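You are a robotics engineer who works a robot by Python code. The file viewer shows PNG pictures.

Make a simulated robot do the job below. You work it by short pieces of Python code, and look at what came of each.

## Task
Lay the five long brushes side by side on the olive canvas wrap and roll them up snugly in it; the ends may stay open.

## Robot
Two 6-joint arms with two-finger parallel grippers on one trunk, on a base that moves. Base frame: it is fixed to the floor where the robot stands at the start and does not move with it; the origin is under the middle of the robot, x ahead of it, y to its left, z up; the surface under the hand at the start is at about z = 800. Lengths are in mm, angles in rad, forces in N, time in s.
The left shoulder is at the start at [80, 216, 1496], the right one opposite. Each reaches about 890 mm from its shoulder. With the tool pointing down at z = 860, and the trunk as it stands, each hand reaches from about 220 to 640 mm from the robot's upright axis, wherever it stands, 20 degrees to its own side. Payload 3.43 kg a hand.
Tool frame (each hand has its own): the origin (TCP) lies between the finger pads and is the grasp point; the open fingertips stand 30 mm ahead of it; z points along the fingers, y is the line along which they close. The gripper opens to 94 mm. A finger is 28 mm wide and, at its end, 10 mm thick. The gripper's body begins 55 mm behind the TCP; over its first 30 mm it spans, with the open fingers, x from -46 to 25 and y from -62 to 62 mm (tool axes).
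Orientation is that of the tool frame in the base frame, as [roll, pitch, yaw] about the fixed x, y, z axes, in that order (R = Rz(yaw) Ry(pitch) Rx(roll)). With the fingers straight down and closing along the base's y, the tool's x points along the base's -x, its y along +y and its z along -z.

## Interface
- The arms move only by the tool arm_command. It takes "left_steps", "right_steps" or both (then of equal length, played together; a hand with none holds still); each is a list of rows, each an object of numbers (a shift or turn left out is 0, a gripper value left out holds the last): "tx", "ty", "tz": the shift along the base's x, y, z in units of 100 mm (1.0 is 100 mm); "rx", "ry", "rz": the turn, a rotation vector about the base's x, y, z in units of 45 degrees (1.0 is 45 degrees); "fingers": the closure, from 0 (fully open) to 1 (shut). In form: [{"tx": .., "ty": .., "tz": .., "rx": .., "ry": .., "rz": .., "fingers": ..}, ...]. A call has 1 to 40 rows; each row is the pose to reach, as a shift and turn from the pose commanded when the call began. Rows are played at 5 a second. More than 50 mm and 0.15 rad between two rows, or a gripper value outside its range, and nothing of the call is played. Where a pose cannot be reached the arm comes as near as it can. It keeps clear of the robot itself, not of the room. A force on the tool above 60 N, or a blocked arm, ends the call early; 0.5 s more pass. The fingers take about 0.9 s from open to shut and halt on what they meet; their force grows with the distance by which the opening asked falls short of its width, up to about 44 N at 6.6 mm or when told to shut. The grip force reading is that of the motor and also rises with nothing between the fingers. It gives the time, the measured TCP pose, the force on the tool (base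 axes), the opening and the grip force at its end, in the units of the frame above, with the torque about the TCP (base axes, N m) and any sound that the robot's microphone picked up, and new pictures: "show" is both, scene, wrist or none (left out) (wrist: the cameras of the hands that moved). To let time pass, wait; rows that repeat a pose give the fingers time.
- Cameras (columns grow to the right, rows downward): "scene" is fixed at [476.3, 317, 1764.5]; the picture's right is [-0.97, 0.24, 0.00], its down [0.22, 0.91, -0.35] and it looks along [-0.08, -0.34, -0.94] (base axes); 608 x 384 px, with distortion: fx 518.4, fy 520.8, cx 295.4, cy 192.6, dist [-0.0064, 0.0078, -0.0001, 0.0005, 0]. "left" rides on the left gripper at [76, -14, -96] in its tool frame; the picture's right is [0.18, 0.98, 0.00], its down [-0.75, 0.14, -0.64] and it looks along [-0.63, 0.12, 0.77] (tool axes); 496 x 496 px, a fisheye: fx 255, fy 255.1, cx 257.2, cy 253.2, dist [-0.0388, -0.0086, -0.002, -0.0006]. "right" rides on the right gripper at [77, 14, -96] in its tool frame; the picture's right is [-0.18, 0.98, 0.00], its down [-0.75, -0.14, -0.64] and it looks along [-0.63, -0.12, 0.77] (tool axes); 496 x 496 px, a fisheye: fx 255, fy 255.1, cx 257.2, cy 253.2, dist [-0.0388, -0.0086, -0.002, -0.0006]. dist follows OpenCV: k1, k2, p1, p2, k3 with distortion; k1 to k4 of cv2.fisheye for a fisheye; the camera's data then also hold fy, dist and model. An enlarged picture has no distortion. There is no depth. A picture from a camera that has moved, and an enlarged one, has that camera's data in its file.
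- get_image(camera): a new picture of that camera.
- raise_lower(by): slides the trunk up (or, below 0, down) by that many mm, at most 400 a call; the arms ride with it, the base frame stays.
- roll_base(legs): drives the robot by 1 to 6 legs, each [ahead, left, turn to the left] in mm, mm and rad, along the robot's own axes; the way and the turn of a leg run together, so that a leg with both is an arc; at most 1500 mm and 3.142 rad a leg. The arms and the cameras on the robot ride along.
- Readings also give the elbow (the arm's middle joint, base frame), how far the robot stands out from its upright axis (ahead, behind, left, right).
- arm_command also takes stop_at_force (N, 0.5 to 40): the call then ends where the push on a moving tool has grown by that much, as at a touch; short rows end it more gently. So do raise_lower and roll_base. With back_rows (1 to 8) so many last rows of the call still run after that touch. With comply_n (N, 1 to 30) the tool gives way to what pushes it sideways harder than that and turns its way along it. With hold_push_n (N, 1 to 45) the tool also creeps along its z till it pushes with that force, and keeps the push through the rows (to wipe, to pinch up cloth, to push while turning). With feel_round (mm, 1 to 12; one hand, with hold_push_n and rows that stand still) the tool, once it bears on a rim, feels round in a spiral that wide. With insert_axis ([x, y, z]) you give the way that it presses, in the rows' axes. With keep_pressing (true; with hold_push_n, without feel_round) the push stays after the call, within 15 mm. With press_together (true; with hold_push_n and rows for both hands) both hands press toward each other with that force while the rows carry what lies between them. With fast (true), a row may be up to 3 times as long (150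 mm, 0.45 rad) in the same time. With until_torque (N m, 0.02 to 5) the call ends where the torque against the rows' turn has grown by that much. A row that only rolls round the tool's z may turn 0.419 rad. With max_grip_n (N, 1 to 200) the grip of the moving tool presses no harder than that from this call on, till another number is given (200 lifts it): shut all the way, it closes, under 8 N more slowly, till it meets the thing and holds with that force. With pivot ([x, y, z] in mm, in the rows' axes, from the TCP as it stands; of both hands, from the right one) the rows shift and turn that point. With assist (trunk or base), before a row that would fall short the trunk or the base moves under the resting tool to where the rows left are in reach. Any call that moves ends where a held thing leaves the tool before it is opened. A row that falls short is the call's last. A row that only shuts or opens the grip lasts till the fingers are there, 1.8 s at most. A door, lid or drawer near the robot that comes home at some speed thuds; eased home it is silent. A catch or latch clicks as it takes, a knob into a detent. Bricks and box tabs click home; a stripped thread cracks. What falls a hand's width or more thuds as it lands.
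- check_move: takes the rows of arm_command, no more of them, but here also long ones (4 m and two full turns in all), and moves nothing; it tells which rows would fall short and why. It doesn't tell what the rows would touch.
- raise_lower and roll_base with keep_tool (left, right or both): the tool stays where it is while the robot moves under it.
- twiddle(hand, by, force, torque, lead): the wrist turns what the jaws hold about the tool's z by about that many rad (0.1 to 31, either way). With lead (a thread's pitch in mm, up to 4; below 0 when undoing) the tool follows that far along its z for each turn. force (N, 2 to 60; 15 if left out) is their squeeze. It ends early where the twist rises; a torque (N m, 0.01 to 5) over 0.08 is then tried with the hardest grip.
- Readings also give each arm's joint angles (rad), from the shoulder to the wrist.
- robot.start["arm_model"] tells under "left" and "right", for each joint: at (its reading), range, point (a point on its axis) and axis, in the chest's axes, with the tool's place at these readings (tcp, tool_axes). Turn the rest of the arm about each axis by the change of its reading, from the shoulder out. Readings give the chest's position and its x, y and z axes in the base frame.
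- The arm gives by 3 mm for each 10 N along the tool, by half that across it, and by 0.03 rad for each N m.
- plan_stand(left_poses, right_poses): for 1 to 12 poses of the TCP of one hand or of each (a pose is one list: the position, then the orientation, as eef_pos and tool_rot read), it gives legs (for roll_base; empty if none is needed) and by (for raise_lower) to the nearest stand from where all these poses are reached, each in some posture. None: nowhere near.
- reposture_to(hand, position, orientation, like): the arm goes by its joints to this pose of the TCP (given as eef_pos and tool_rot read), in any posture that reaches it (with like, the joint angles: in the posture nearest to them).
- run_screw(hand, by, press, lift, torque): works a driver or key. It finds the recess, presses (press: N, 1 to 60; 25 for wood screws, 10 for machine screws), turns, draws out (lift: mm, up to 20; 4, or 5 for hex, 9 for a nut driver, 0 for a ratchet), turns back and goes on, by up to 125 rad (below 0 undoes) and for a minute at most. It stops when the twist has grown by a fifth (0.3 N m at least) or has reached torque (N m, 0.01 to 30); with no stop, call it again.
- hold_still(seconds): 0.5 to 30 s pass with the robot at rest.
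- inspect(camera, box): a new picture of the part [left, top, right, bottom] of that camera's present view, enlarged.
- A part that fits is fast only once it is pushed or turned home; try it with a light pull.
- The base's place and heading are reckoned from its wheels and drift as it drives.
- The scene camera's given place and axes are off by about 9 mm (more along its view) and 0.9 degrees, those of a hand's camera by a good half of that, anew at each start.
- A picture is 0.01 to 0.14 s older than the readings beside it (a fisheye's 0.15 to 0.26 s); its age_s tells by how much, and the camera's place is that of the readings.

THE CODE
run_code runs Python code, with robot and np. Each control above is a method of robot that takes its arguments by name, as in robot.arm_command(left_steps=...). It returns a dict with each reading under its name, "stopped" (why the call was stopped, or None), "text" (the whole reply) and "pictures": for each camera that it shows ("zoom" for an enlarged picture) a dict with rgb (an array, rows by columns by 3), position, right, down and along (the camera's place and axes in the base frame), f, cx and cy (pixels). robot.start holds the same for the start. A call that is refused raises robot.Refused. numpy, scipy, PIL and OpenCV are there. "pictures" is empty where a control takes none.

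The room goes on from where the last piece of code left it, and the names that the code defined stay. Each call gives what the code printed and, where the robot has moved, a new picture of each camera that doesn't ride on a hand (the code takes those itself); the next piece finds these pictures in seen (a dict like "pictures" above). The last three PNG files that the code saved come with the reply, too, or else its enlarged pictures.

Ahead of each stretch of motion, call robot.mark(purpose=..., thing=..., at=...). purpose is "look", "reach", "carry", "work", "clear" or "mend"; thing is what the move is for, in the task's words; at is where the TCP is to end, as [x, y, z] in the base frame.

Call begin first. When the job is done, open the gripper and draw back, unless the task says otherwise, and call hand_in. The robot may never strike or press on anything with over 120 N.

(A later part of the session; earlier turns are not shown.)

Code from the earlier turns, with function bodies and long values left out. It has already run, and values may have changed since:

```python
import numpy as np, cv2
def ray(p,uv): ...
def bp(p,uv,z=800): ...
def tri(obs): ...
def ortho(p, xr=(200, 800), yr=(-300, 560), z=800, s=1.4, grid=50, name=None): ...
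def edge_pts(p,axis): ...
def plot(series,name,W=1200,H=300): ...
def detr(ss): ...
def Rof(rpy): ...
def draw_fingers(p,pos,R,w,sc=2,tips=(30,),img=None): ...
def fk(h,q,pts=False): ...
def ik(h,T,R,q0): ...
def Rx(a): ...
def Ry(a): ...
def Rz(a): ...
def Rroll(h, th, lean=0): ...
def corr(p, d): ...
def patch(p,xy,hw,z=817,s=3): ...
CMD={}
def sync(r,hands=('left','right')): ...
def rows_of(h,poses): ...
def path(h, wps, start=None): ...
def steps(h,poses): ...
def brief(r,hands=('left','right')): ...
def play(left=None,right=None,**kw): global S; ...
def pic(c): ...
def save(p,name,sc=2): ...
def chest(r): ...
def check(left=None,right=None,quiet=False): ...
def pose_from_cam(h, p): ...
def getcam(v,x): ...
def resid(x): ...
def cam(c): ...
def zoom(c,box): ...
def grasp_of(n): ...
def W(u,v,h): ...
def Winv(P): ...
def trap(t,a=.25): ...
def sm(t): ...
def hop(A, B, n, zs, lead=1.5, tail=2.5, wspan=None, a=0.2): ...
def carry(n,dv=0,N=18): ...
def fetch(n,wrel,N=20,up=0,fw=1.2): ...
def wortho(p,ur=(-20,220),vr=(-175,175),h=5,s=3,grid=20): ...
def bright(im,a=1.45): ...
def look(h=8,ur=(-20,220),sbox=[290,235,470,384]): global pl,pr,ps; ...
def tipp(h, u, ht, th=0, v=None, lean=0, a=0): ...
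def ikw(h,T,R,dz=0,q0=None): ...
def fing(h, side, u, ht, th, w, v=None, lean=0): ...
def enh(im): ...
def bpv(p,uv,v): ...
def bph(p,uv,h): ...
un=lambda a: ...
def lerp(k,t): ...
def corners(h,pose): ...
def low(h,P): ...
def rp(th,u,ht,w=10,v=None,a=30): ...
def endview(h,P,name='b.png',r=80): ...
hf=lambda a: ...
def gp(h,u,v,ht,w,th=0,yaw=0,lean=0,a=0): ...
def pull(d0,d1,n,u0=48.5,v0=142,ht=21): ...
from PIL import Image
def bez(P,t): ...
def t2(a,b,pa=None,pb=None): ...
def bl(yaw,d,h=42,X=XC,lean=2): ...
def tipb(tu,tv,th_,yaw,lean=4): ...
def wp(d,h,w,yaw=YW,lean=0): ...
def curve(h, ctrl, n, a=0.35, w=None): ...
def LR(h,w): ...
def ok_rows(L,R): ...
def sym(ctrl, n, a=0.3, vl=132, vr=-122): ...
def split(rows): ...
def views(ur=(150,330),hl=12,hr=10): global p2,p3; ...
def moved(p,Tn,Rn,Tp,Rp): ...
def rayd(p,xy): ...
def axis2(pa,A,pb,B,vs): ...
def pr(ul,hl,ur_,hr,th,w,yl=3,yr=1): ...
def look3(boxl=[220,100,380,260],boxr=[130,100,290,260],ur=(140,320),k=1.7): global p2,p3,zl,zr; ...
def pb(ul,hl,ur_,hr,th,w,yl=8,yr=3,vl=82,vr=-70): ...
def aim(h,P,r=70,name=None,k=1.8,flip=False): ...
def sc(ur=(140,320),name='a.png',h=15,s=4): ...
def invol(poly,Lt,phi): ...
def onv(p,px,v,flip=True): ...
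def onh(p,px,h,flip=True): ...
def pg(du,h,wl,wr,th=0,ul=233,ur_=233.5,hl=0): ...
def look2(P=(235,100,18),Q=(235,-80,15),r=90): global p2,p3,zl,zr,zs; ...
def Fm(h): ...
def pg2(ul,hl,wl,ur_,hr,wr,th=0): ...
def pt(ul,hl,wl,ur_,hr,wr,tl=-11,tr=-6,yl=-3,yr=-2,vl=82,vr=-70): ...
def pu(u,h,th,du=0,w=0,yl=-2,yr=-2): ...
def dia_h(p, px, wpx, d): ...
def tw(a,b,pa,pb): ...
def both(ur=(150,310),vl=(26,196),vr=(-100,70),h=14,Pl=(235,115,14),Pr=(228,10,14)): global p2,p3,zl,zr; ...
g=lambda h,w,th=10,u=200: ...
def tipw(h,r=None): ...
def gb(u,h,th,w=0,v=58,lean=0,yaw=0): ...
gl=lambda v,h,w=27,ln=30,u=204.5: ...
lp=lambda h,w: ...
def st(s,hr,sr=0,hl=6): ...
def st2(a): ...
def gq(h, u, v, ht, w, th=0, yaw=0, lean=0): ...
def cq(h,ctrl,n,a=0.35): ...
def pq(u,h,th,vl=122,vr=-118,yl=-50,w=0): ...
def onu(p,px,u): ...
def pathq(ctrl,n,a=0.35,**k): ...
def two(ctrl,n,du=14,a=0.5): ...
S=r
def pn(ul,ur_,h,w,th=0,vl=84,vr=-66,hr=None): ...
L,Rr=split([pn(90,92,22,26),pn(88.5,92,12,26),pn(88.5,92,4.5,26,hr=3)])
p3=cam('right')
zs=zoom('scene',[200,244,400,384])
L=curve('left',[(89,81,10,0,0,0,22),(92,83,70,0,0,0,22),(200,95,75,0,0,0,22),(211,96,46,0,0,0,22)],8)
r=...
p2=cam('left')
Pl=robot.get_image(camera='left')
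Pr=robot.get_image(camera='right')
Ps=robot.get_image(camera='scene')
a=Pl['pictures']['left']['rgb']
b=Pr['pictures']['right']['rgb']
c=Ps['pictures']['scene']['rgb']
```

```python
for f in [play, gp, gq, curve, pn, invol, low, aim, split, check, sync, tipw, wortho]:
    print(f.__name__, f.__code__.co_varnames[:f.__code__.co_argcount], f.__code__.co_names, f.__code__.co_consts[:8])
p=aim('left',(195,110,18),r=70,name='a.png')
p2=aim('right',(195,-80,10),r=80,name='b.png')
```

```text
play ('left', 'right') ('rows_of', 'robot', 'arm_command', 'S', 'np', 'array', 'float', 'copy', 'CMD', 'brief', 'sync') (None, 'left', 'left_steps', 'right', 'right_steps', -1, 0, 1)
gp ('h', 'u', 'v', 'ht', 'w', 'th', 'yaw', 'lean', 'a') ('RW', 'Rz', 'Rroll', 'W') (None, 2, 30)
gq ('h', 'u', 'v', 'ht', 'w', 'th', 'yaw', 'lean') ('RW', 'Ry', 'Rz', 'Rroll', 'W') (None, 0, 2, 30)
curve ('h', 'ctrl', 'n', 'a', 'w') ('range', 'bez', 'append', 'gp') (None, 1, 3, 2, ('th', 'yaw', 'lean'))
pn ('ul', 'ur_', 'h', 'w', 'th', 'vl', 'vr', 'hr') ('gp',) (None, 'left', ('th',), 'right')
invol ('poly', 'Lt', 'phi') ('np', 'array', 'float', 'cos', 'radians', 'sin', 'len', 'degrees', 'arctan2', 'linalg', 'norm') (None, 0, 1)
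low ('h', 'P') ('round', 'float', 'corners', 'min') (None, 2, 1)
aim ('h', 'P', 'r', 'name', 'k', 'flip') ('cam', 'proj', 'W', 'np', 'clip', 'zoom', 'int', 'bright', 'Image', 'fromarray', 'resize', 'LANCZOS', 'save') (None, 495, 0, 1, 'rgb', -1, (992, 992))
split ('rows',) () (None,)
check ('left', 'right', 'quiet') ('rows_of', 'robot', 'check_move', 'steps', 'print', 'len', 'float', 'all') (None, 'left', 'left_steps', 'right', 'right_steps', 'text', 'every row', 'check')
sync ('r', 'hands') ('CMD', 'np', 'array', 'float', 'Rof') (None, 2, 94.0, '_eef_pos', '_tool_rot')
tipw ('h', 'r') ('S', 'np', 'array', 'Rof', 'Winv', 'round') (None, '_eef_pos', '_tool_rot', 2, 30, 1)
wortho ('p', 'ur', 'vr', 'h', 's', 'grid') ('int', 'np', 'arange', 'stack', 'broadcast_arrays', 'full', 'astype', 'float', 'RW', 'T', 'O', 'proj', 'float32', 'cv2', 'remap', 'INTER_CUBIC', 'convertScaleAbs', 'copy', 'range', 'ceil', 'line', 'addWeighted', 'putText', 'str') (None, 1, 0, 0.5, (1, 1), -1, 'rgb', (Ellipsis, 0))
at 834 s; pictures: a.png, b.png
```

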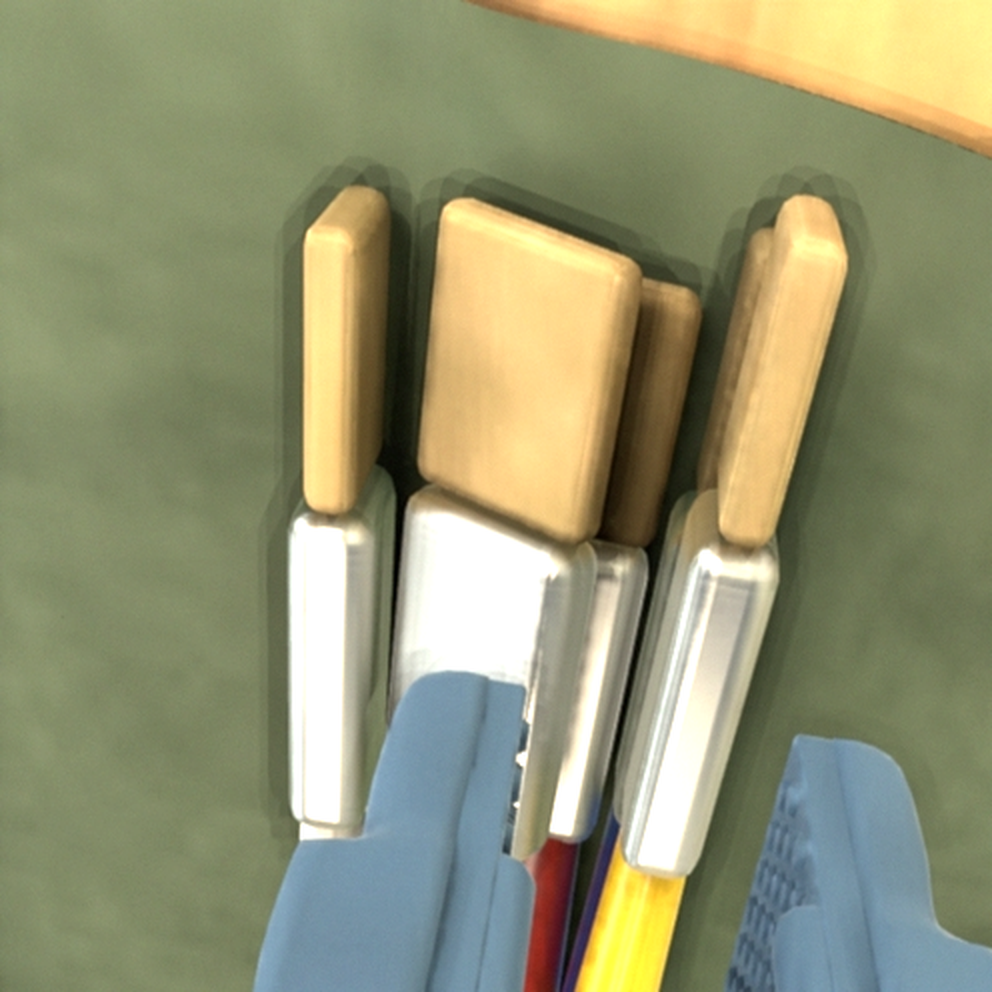

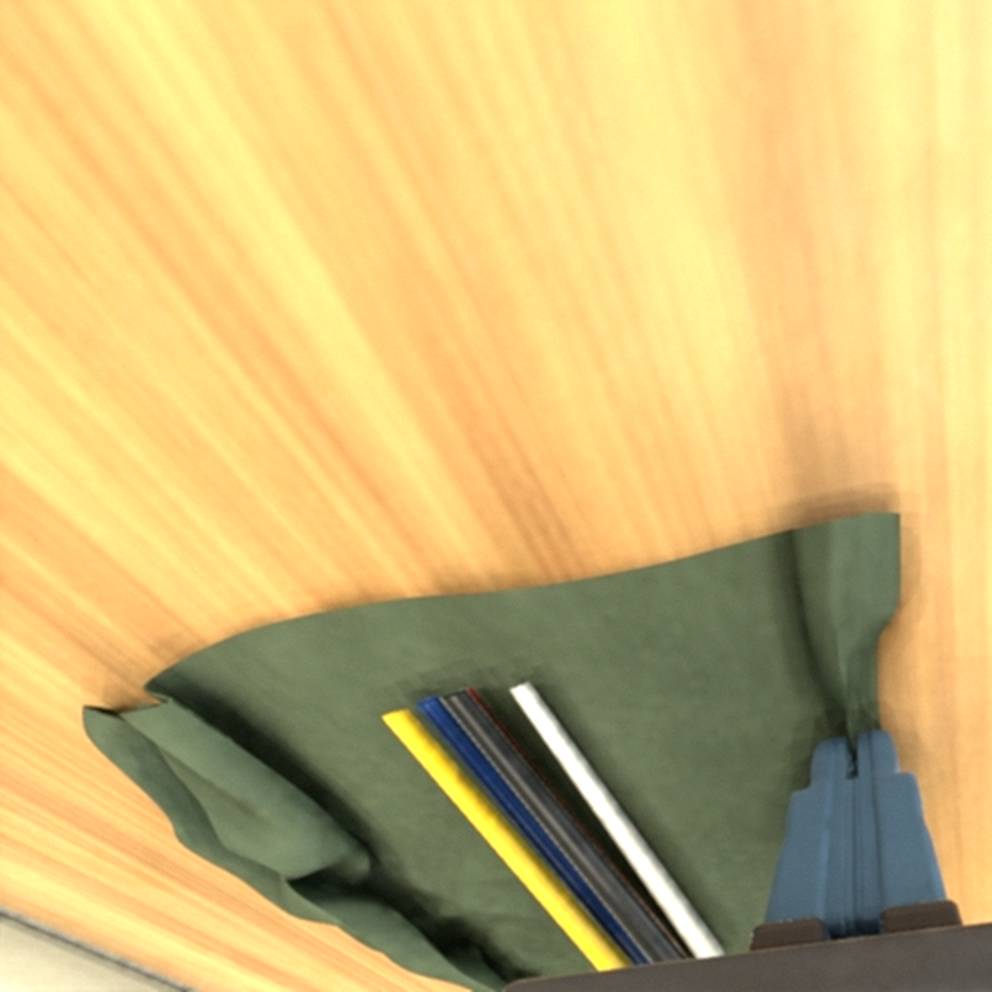

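```python
robot.mark(purpose='mend', thing='yellow long brush', at=[float(x) for x in gp('left',196,99,30,22)[0]])
rows=[gp('left',209,98,38,22),gp('left',207,99,31,22),gp('left',203,99,30,22),gp('left',199,99,30,22),gp('left',195,99,30,22),gp('left',193,99,33,22),gp('left',190,99,42,22)]
if check(left=rows,quiet=True):
    play(left=rows)
print(tipw('left'))
p=aim('left',(195,110,18),r=70,name='a.png')
p2=aim('right',(195,-80,10),r=60,name='b.png')
```

```text
t 835.3 stopped: None chest z 1419.2
  left [433.2, 361.1, 870.2] err [-0.8  2.1 -2.8] [-0.004  0.006 -0.002] w 22.6 gf 0.0 F [0.1, 0.5, -0.4] q [-0.28, 0.2, 0.0, 1.5, 0.0, -1.71, -1.29]
  | left joints allow a turn about the tool's z of: [1.571, -4.189]
[189.1 101.1  39.2]
at 835 s; pictures: scene, a.png, b.png
```

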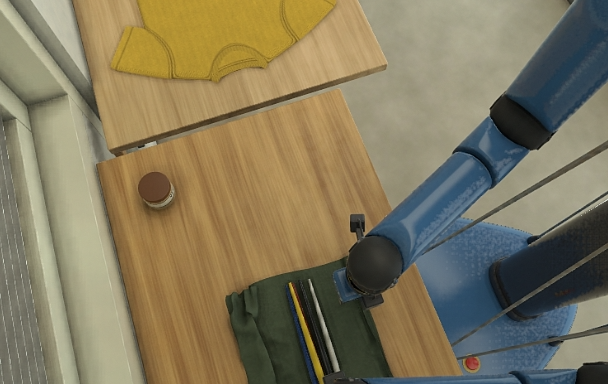

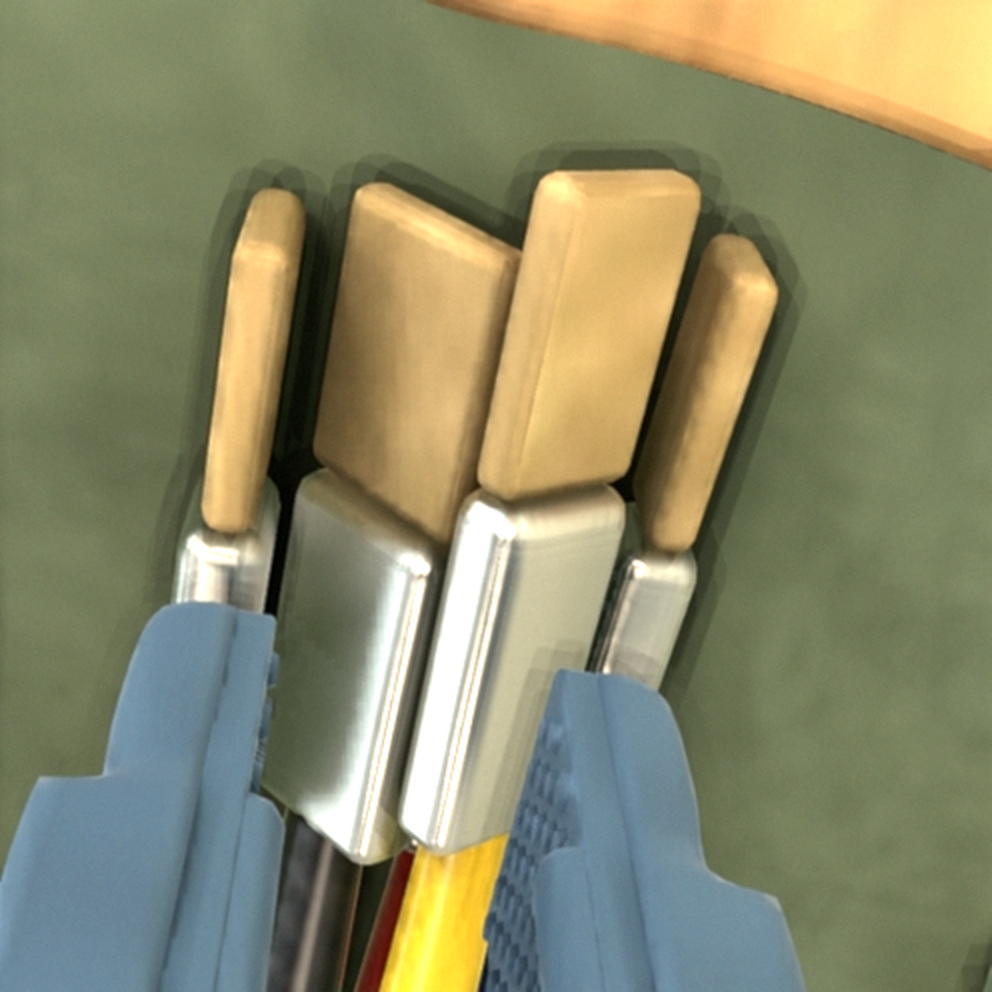

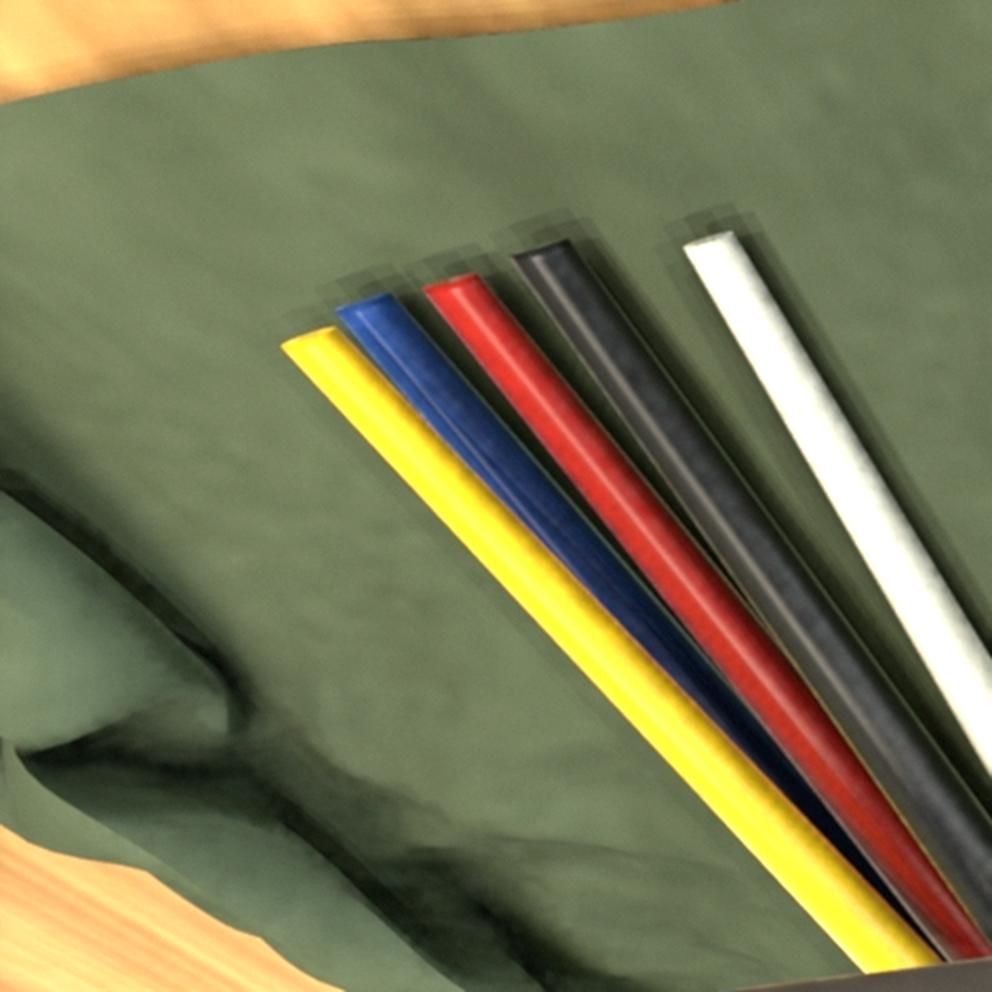

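```python
p=cam('left')
Image.fromarray(np.array(wortho(p,ur=(40,240),vr=(30,190),h=5,s=5))).save('/tmp/a.png') if False else None
im=wortho(p,ur=(40,240),vr=(30,190),h=5,s=5)
print(type(im))
(im if hasattr(im,'save') else Image.fromarray(im)).save('c.png')
p=aim('left',(195,110,18),r=70,name='a.png')
p2=aim('right',(195,-80,10),r=60,name='b.png')
```

```text
<class 'numpy.ndarray'>
at 835 s; pictures: c.png, a.png, b.png
```

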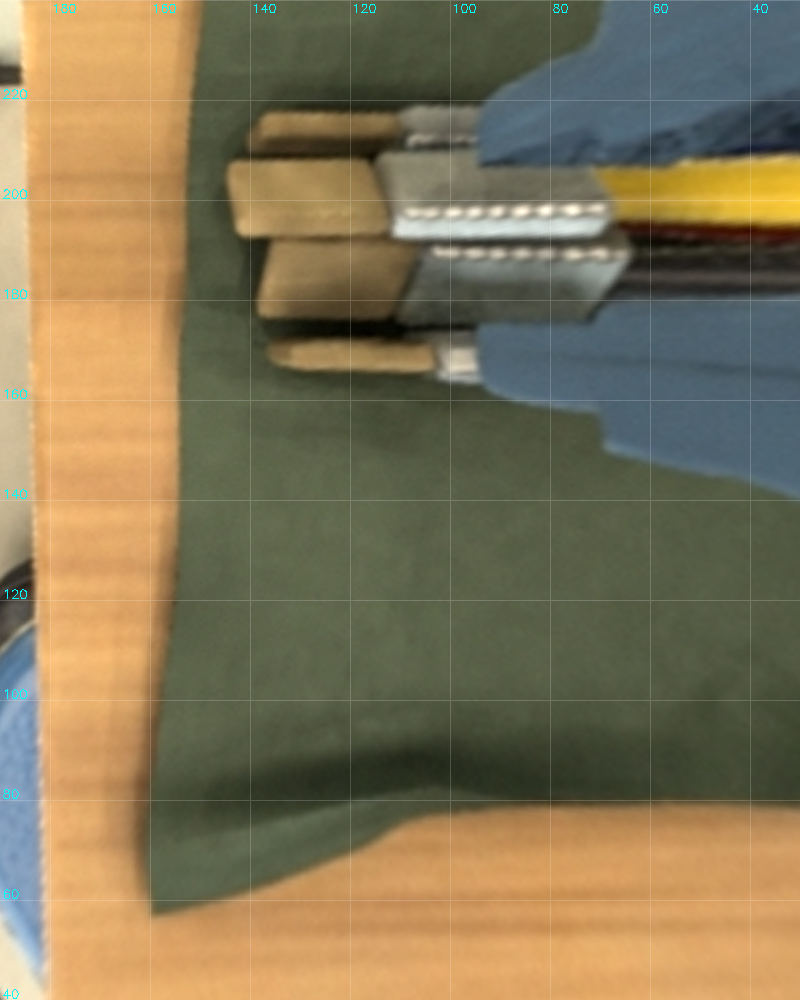

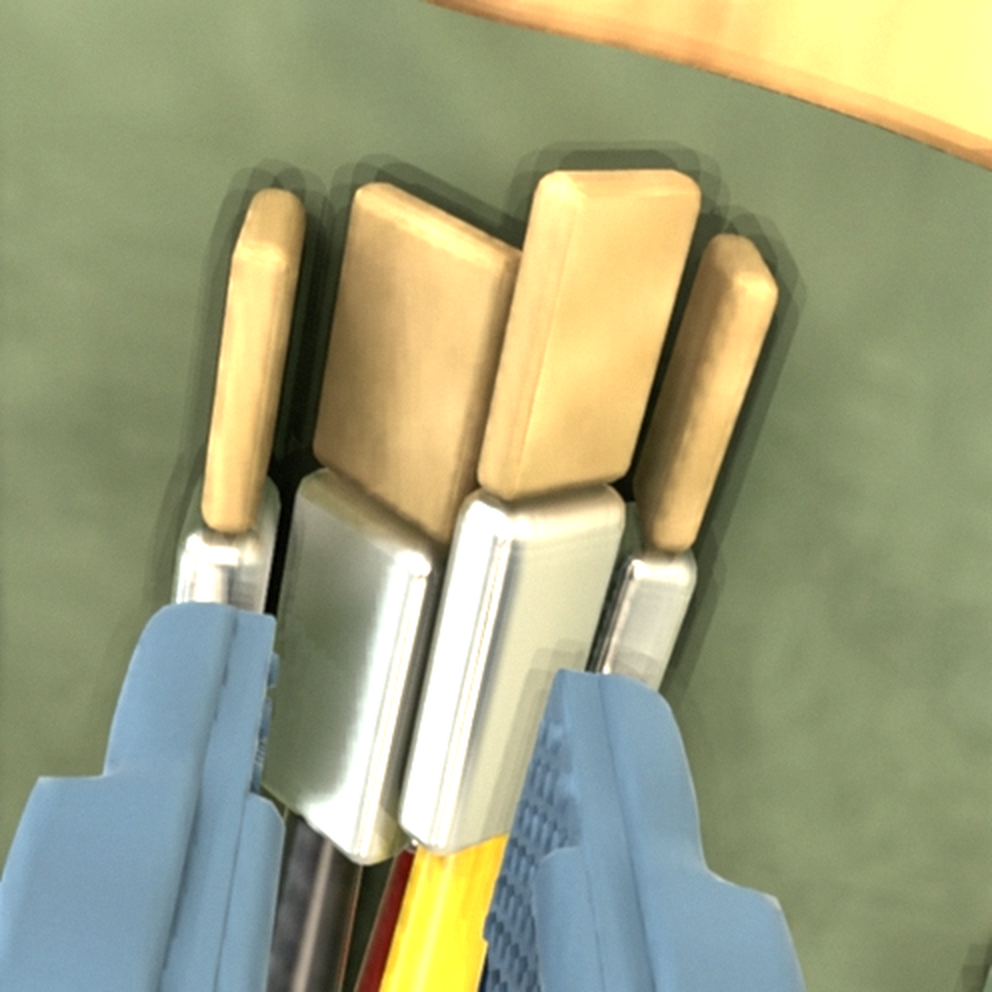

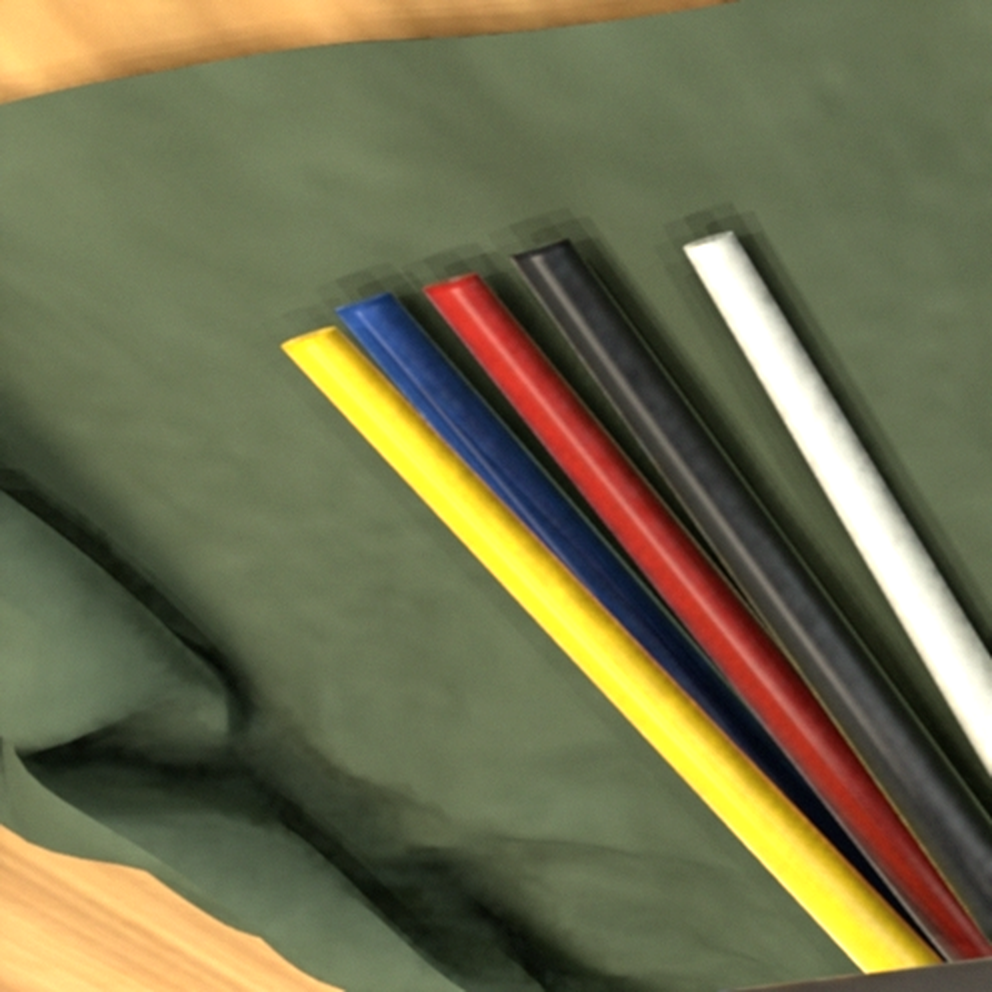

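```python
robot.mark(purpose='reach', thing='olive canvas wrap', at=[float(x) for x in gp('left',88,82,5,30)[0]])
rows=[gp('left',178,97,50,24),gp('left',150,92,52,26),gp('left',120,87,46,28),gp('left',97,83,36,30),gp('left',87,82,28,30)]
if check(left=rows,quiet=True):
    play(left=rows)
print(tipw('left'))
p=aim('left',(88,100,8),r=80,name='a.png')
p=cam('left')
Image.fromarray(wortho(p,ur=(30,240),vr=(30,190),h=5,s=5)).save('c.png')
p2=aim('right',(88,-20,10),r=80,name='b.png')
```

```text
t 836.8 stopped: None chest z 1419.2
  left [331.9, 335.0, 857.6] err [-0.7  0.7 -1.4] [-0.004  0.006 -0.002] w 30.5 gf 0.1 F [0.6, -0.3, 0.1] q [-0.42, -0.05, 0.0, 1.76, 0.0, -1.71, -1.15]
  | left joints allow a turn about the tool's z of: [1.745, -4.014]
[86.2 82.6 26.6]
at 837 s; pictures: scene, a.png, c.png, b.png
```

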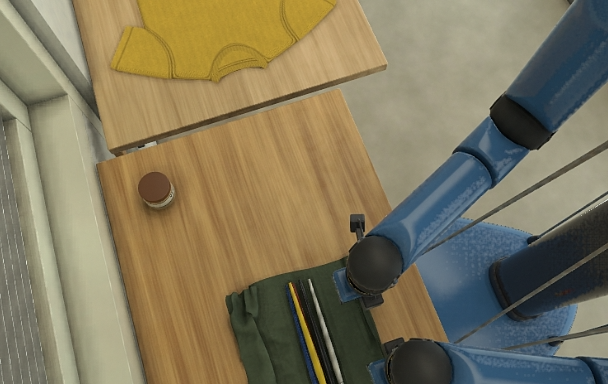

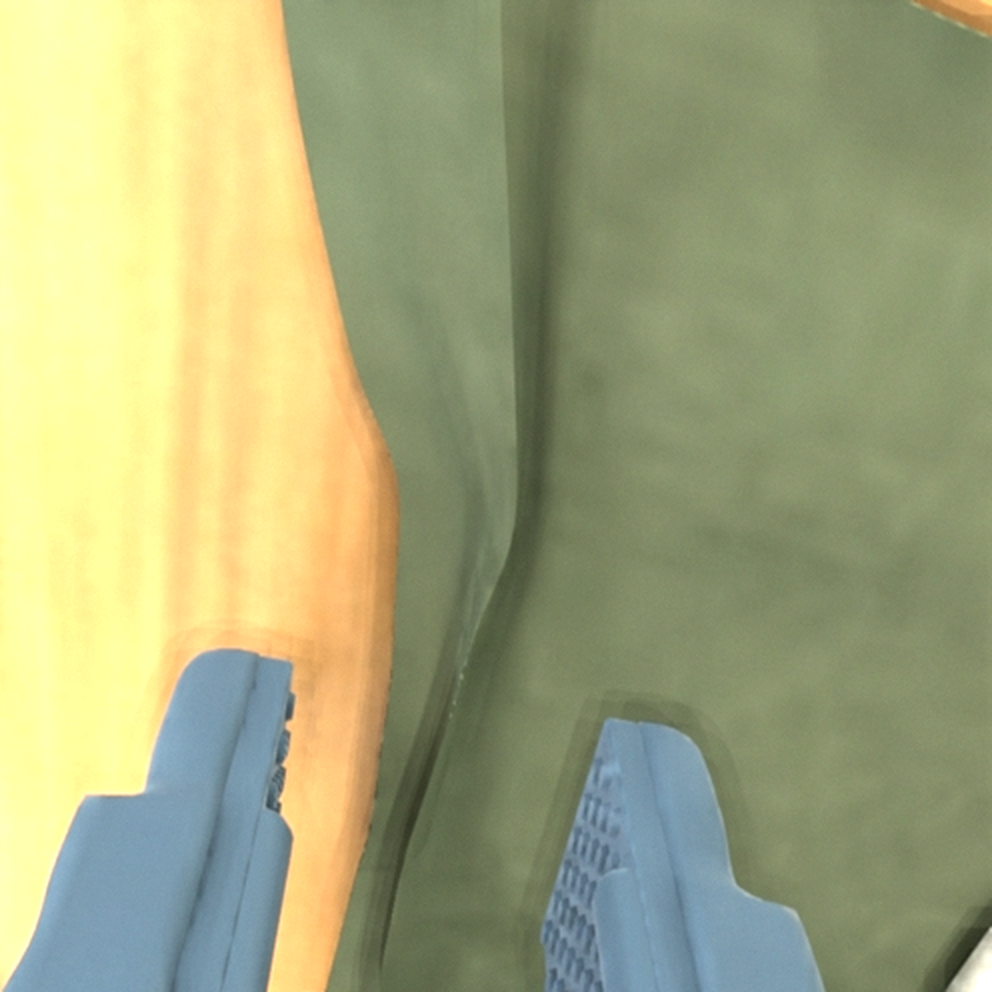

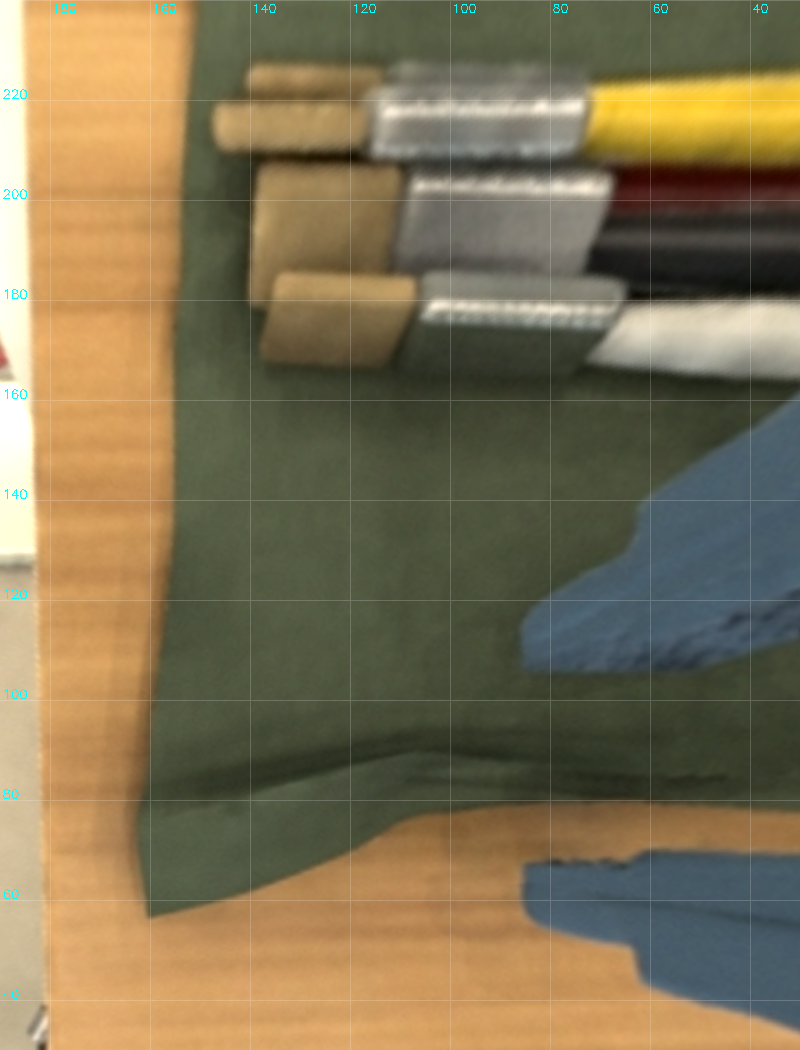

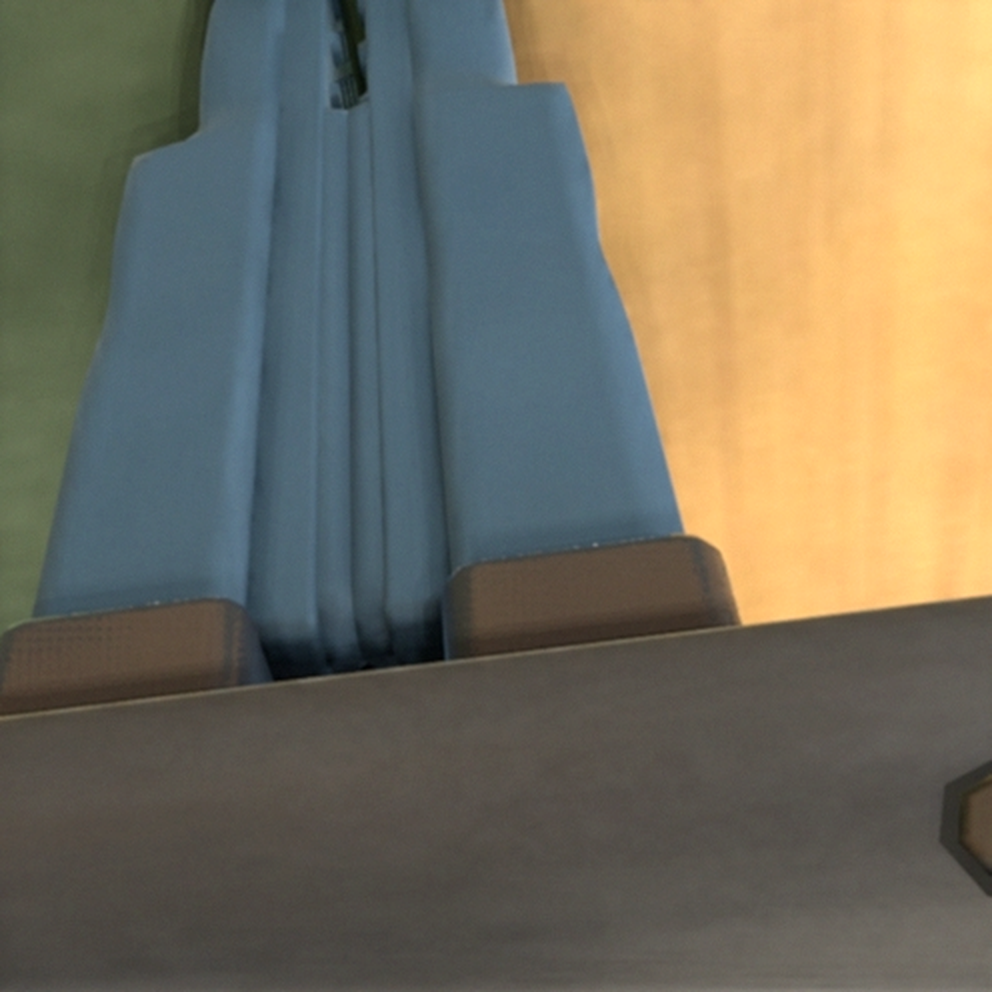

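```python
rows=[gp('left',88,82,18,28),gp('left',88,82,9,26),gp('left',88,82,6,24),gp('left',88,82,5.5,0),gp('left',88,82,5.5,0)]
if check(left=rows,quiet=True):
    play(left=rows)
print(tipw('left'))
p=aim('left',(88,100,8),r=80,name='a.png')
p=cam('left')
Image.fromarray(wortho(p,ur=(30,240),vr=(30,190),h=5,s=5)).save('c.png')
```

```text
t 838.9 stopped: None chest z 1419.2
  left [333.0, 334.1, 833.7] err [-0.6 -0.3 -2.8] [-0.005  0.006 -0.002] w 1.7 gf 43.8 F [0.2, -1.0, 0.9] q [-0.42, -0.04, 0.0, 1.68, 0.0, -1.64, -1.15]
  | left joints allow a turn about the tool's z of: [1.745, -4.014]
[87.2 81.6  2.7]
at 839 s; pictures: scene, a.png, c.png
```

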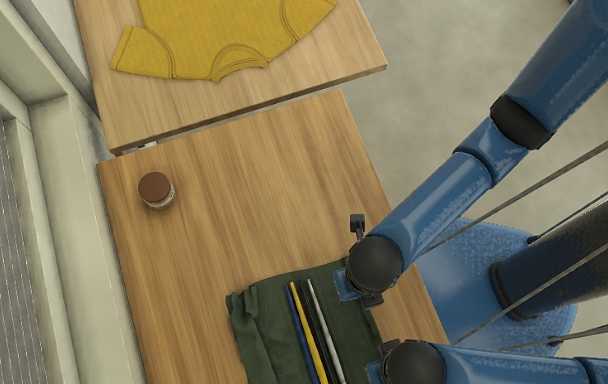

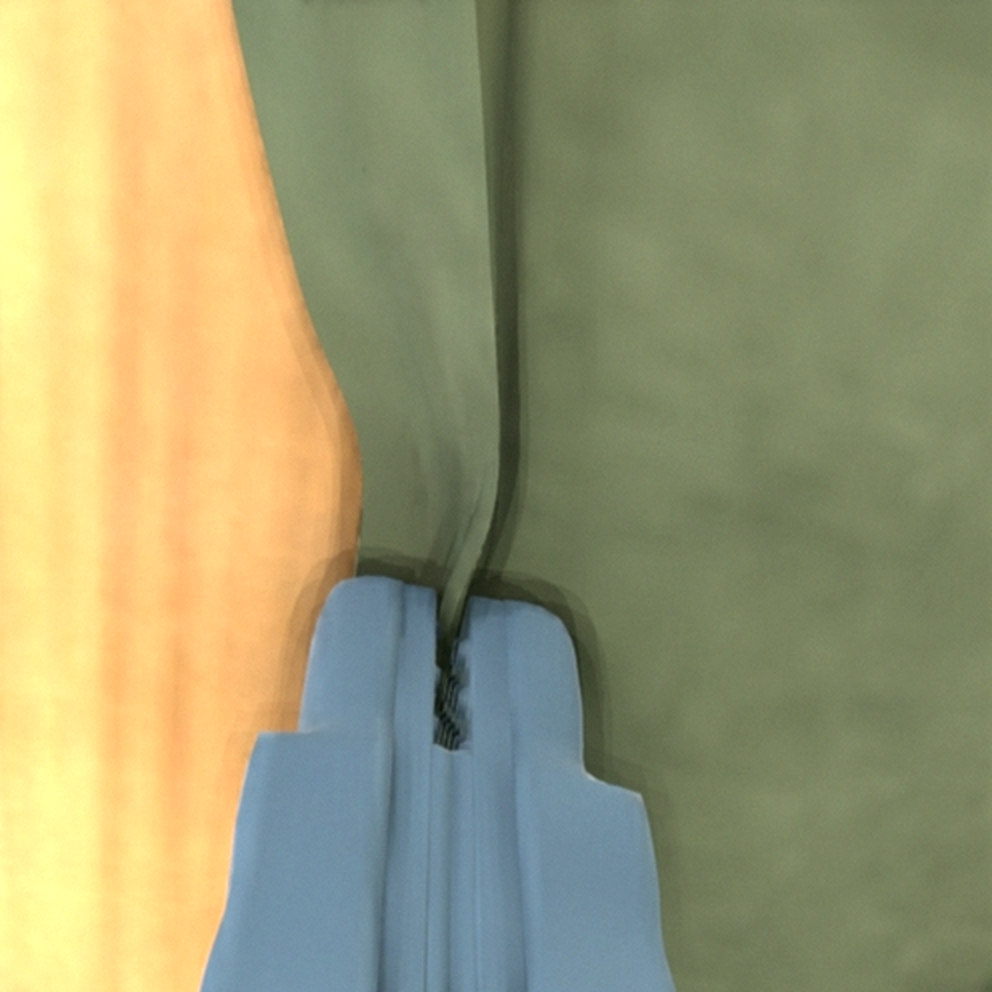

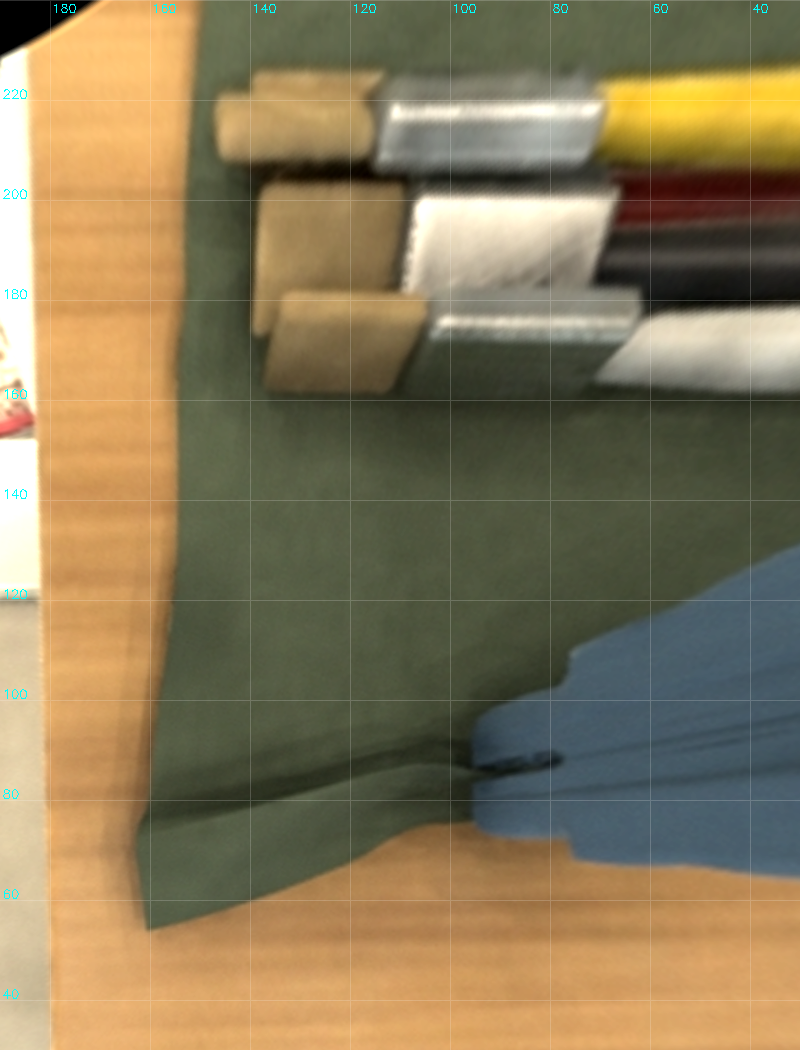

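```python
p0=robot.start['pictures']['scene']
Image.fromarray(wortho(p0,ur=(-40,380),vr=(-180,100),h=2,s=2.2)).save('a.png')
ps=cam('scene')
z=zoom('scene',[200,230,420,384])
Image.fromarray(wortho(z,ur=(60,350),vr=(-160,80),h=8,s=3.5)).save('b.png')
pr_=cam('right')
Image.fromarray(wortho(pr_,ur=(40,350),vr=(-170,20),h=6,s=3.2)).save('c.png')
print(tipw('left'),tipw('right'))
```

```text
[87.2 81.6  2.7] [ 90.1 -66.4   4.9]
at 839 s; pictures: a.png, b.png, c.png
```

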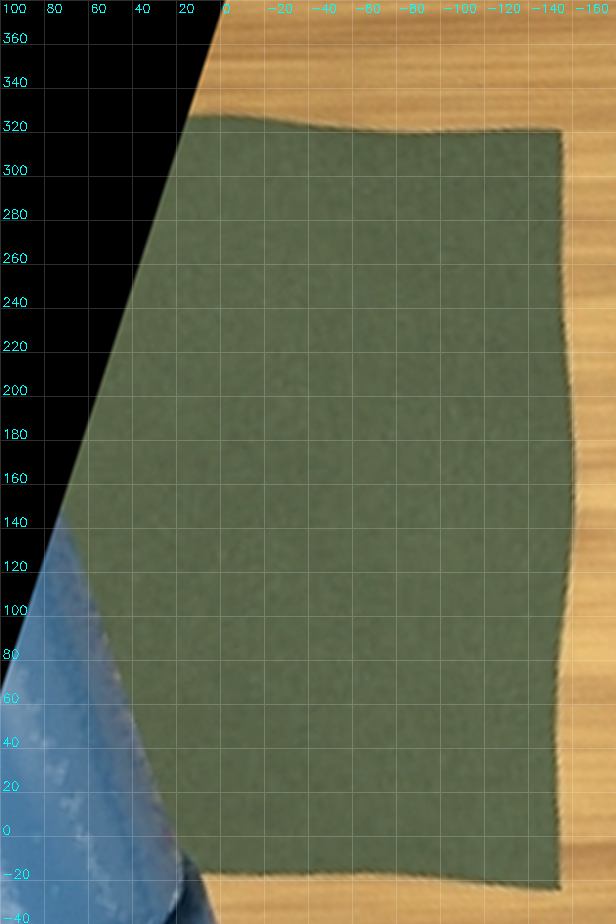

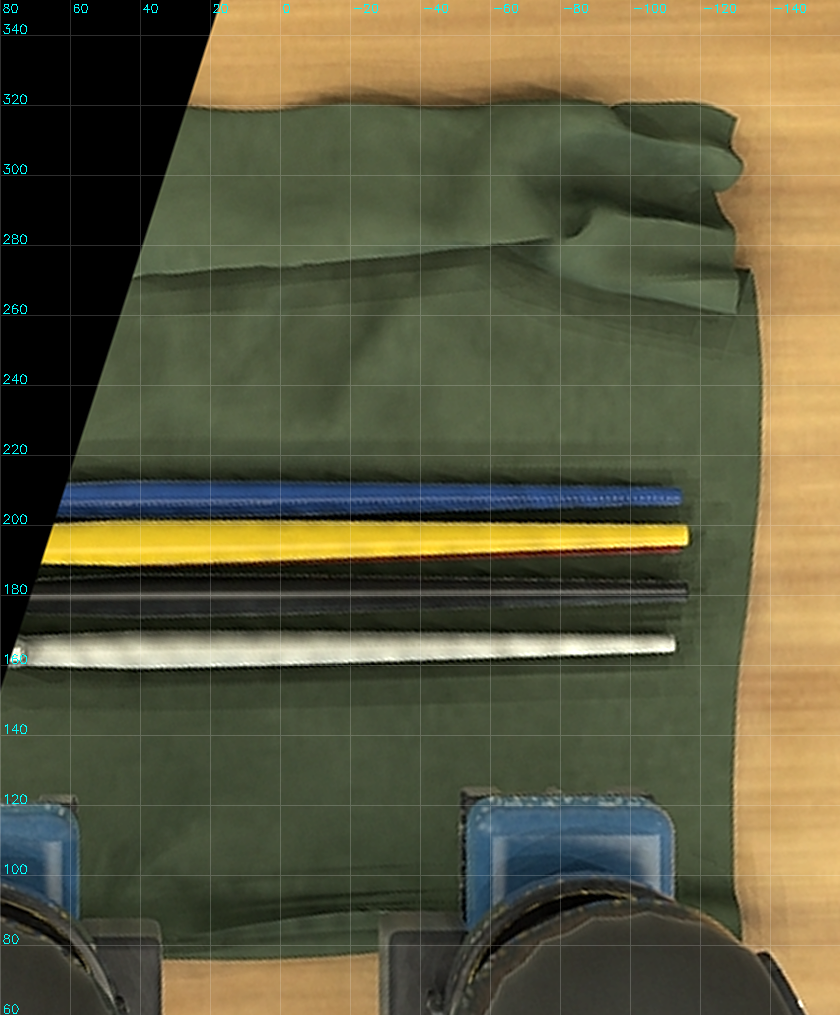

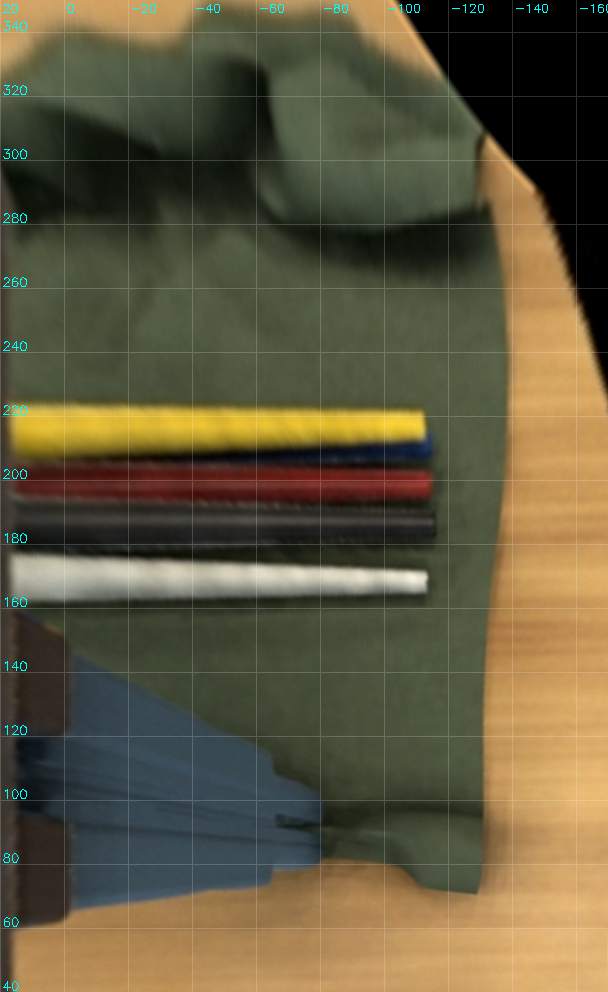

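```python
def arcpts(c,r0,r1,p0,p1,n):
    out=[]
    for i in range(1,n+1):
        t=i/n; p=np.radians(p0+(p1-p0)*t); r=r0+(r1-r0)*t
        out.append((c[0]+r*np.cos(p), c[1]+r*np.sin(p)))
    return out
pts=[(90,13)]+arcpts((161,4),71,70,172,90,8)+arcpts((161,24),51,58,90,28,6)
print(np.round(pts))
L=[gp('left',u,82,h+1.5,0) for u,h in pts]; Rr=[gp('right',u+(2 if i<8 else 1),-66,h-(1 if i>3 else 0),0) for i,(u,h) in enumerate(pts)]
robot.mark(purpose='work', thing='olive canvas wrap', at=[float(x) for x in L[-1][0]])
if check(left=L,right=Rr,quiet=True):
    play(left=L,right=Rr)
print(tipw('left'),tipw('right'))
p=aim('left',(190,120,20),r=110,name='a.png')
p2=aim('right',(190,-105,15),r=110,name='b.png')
```

```text
[[ 90.  13.]
 [ 94.  26.]
 [ 99.  38.]
 [106.  48.]
 [115.  57.]
 [125.  64.]
 [136.  70.]
 [149.  73.]
 [161.  74.]
 [170.  75.]
 [180.  74.]
 [189.  71.]
 [198.  66.]
 [206.  59.]
 [212.  51.]]
t 842.3 stopped: None chest z 1419.0
  left [456.2, 345.0, 881.8] err [-1.3  1.3 -1.9] [-0.005  0.003 -0.002] w 1.7 gf 43.1 F [-0.3, 0.3, 0.0] q [-0.31, 0.28, 0.0, 1.44, 0.0, -1.71, -1.26]
  right [470.4, 196.6, 879.7] err [ 0.8  0.4 -1.5] [ 0.002 -0.001  0.001] w 1.7 gf 43.8 F [-1.0, -0.3, 0.2] q [-0.32, 0.28, 0.0, 1.41, 0.0, -1.7, -1.25]
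  | left joints allow a turn about the tool's z of: [1.745, -4.189]
  | right joints allow a turn about the tool's z of: [4.189, -1.745]
[210.9  83.3  50.8] [214.1 -65.6  48.7]
at 844 s; pictures: scene, a.png, b.png
```

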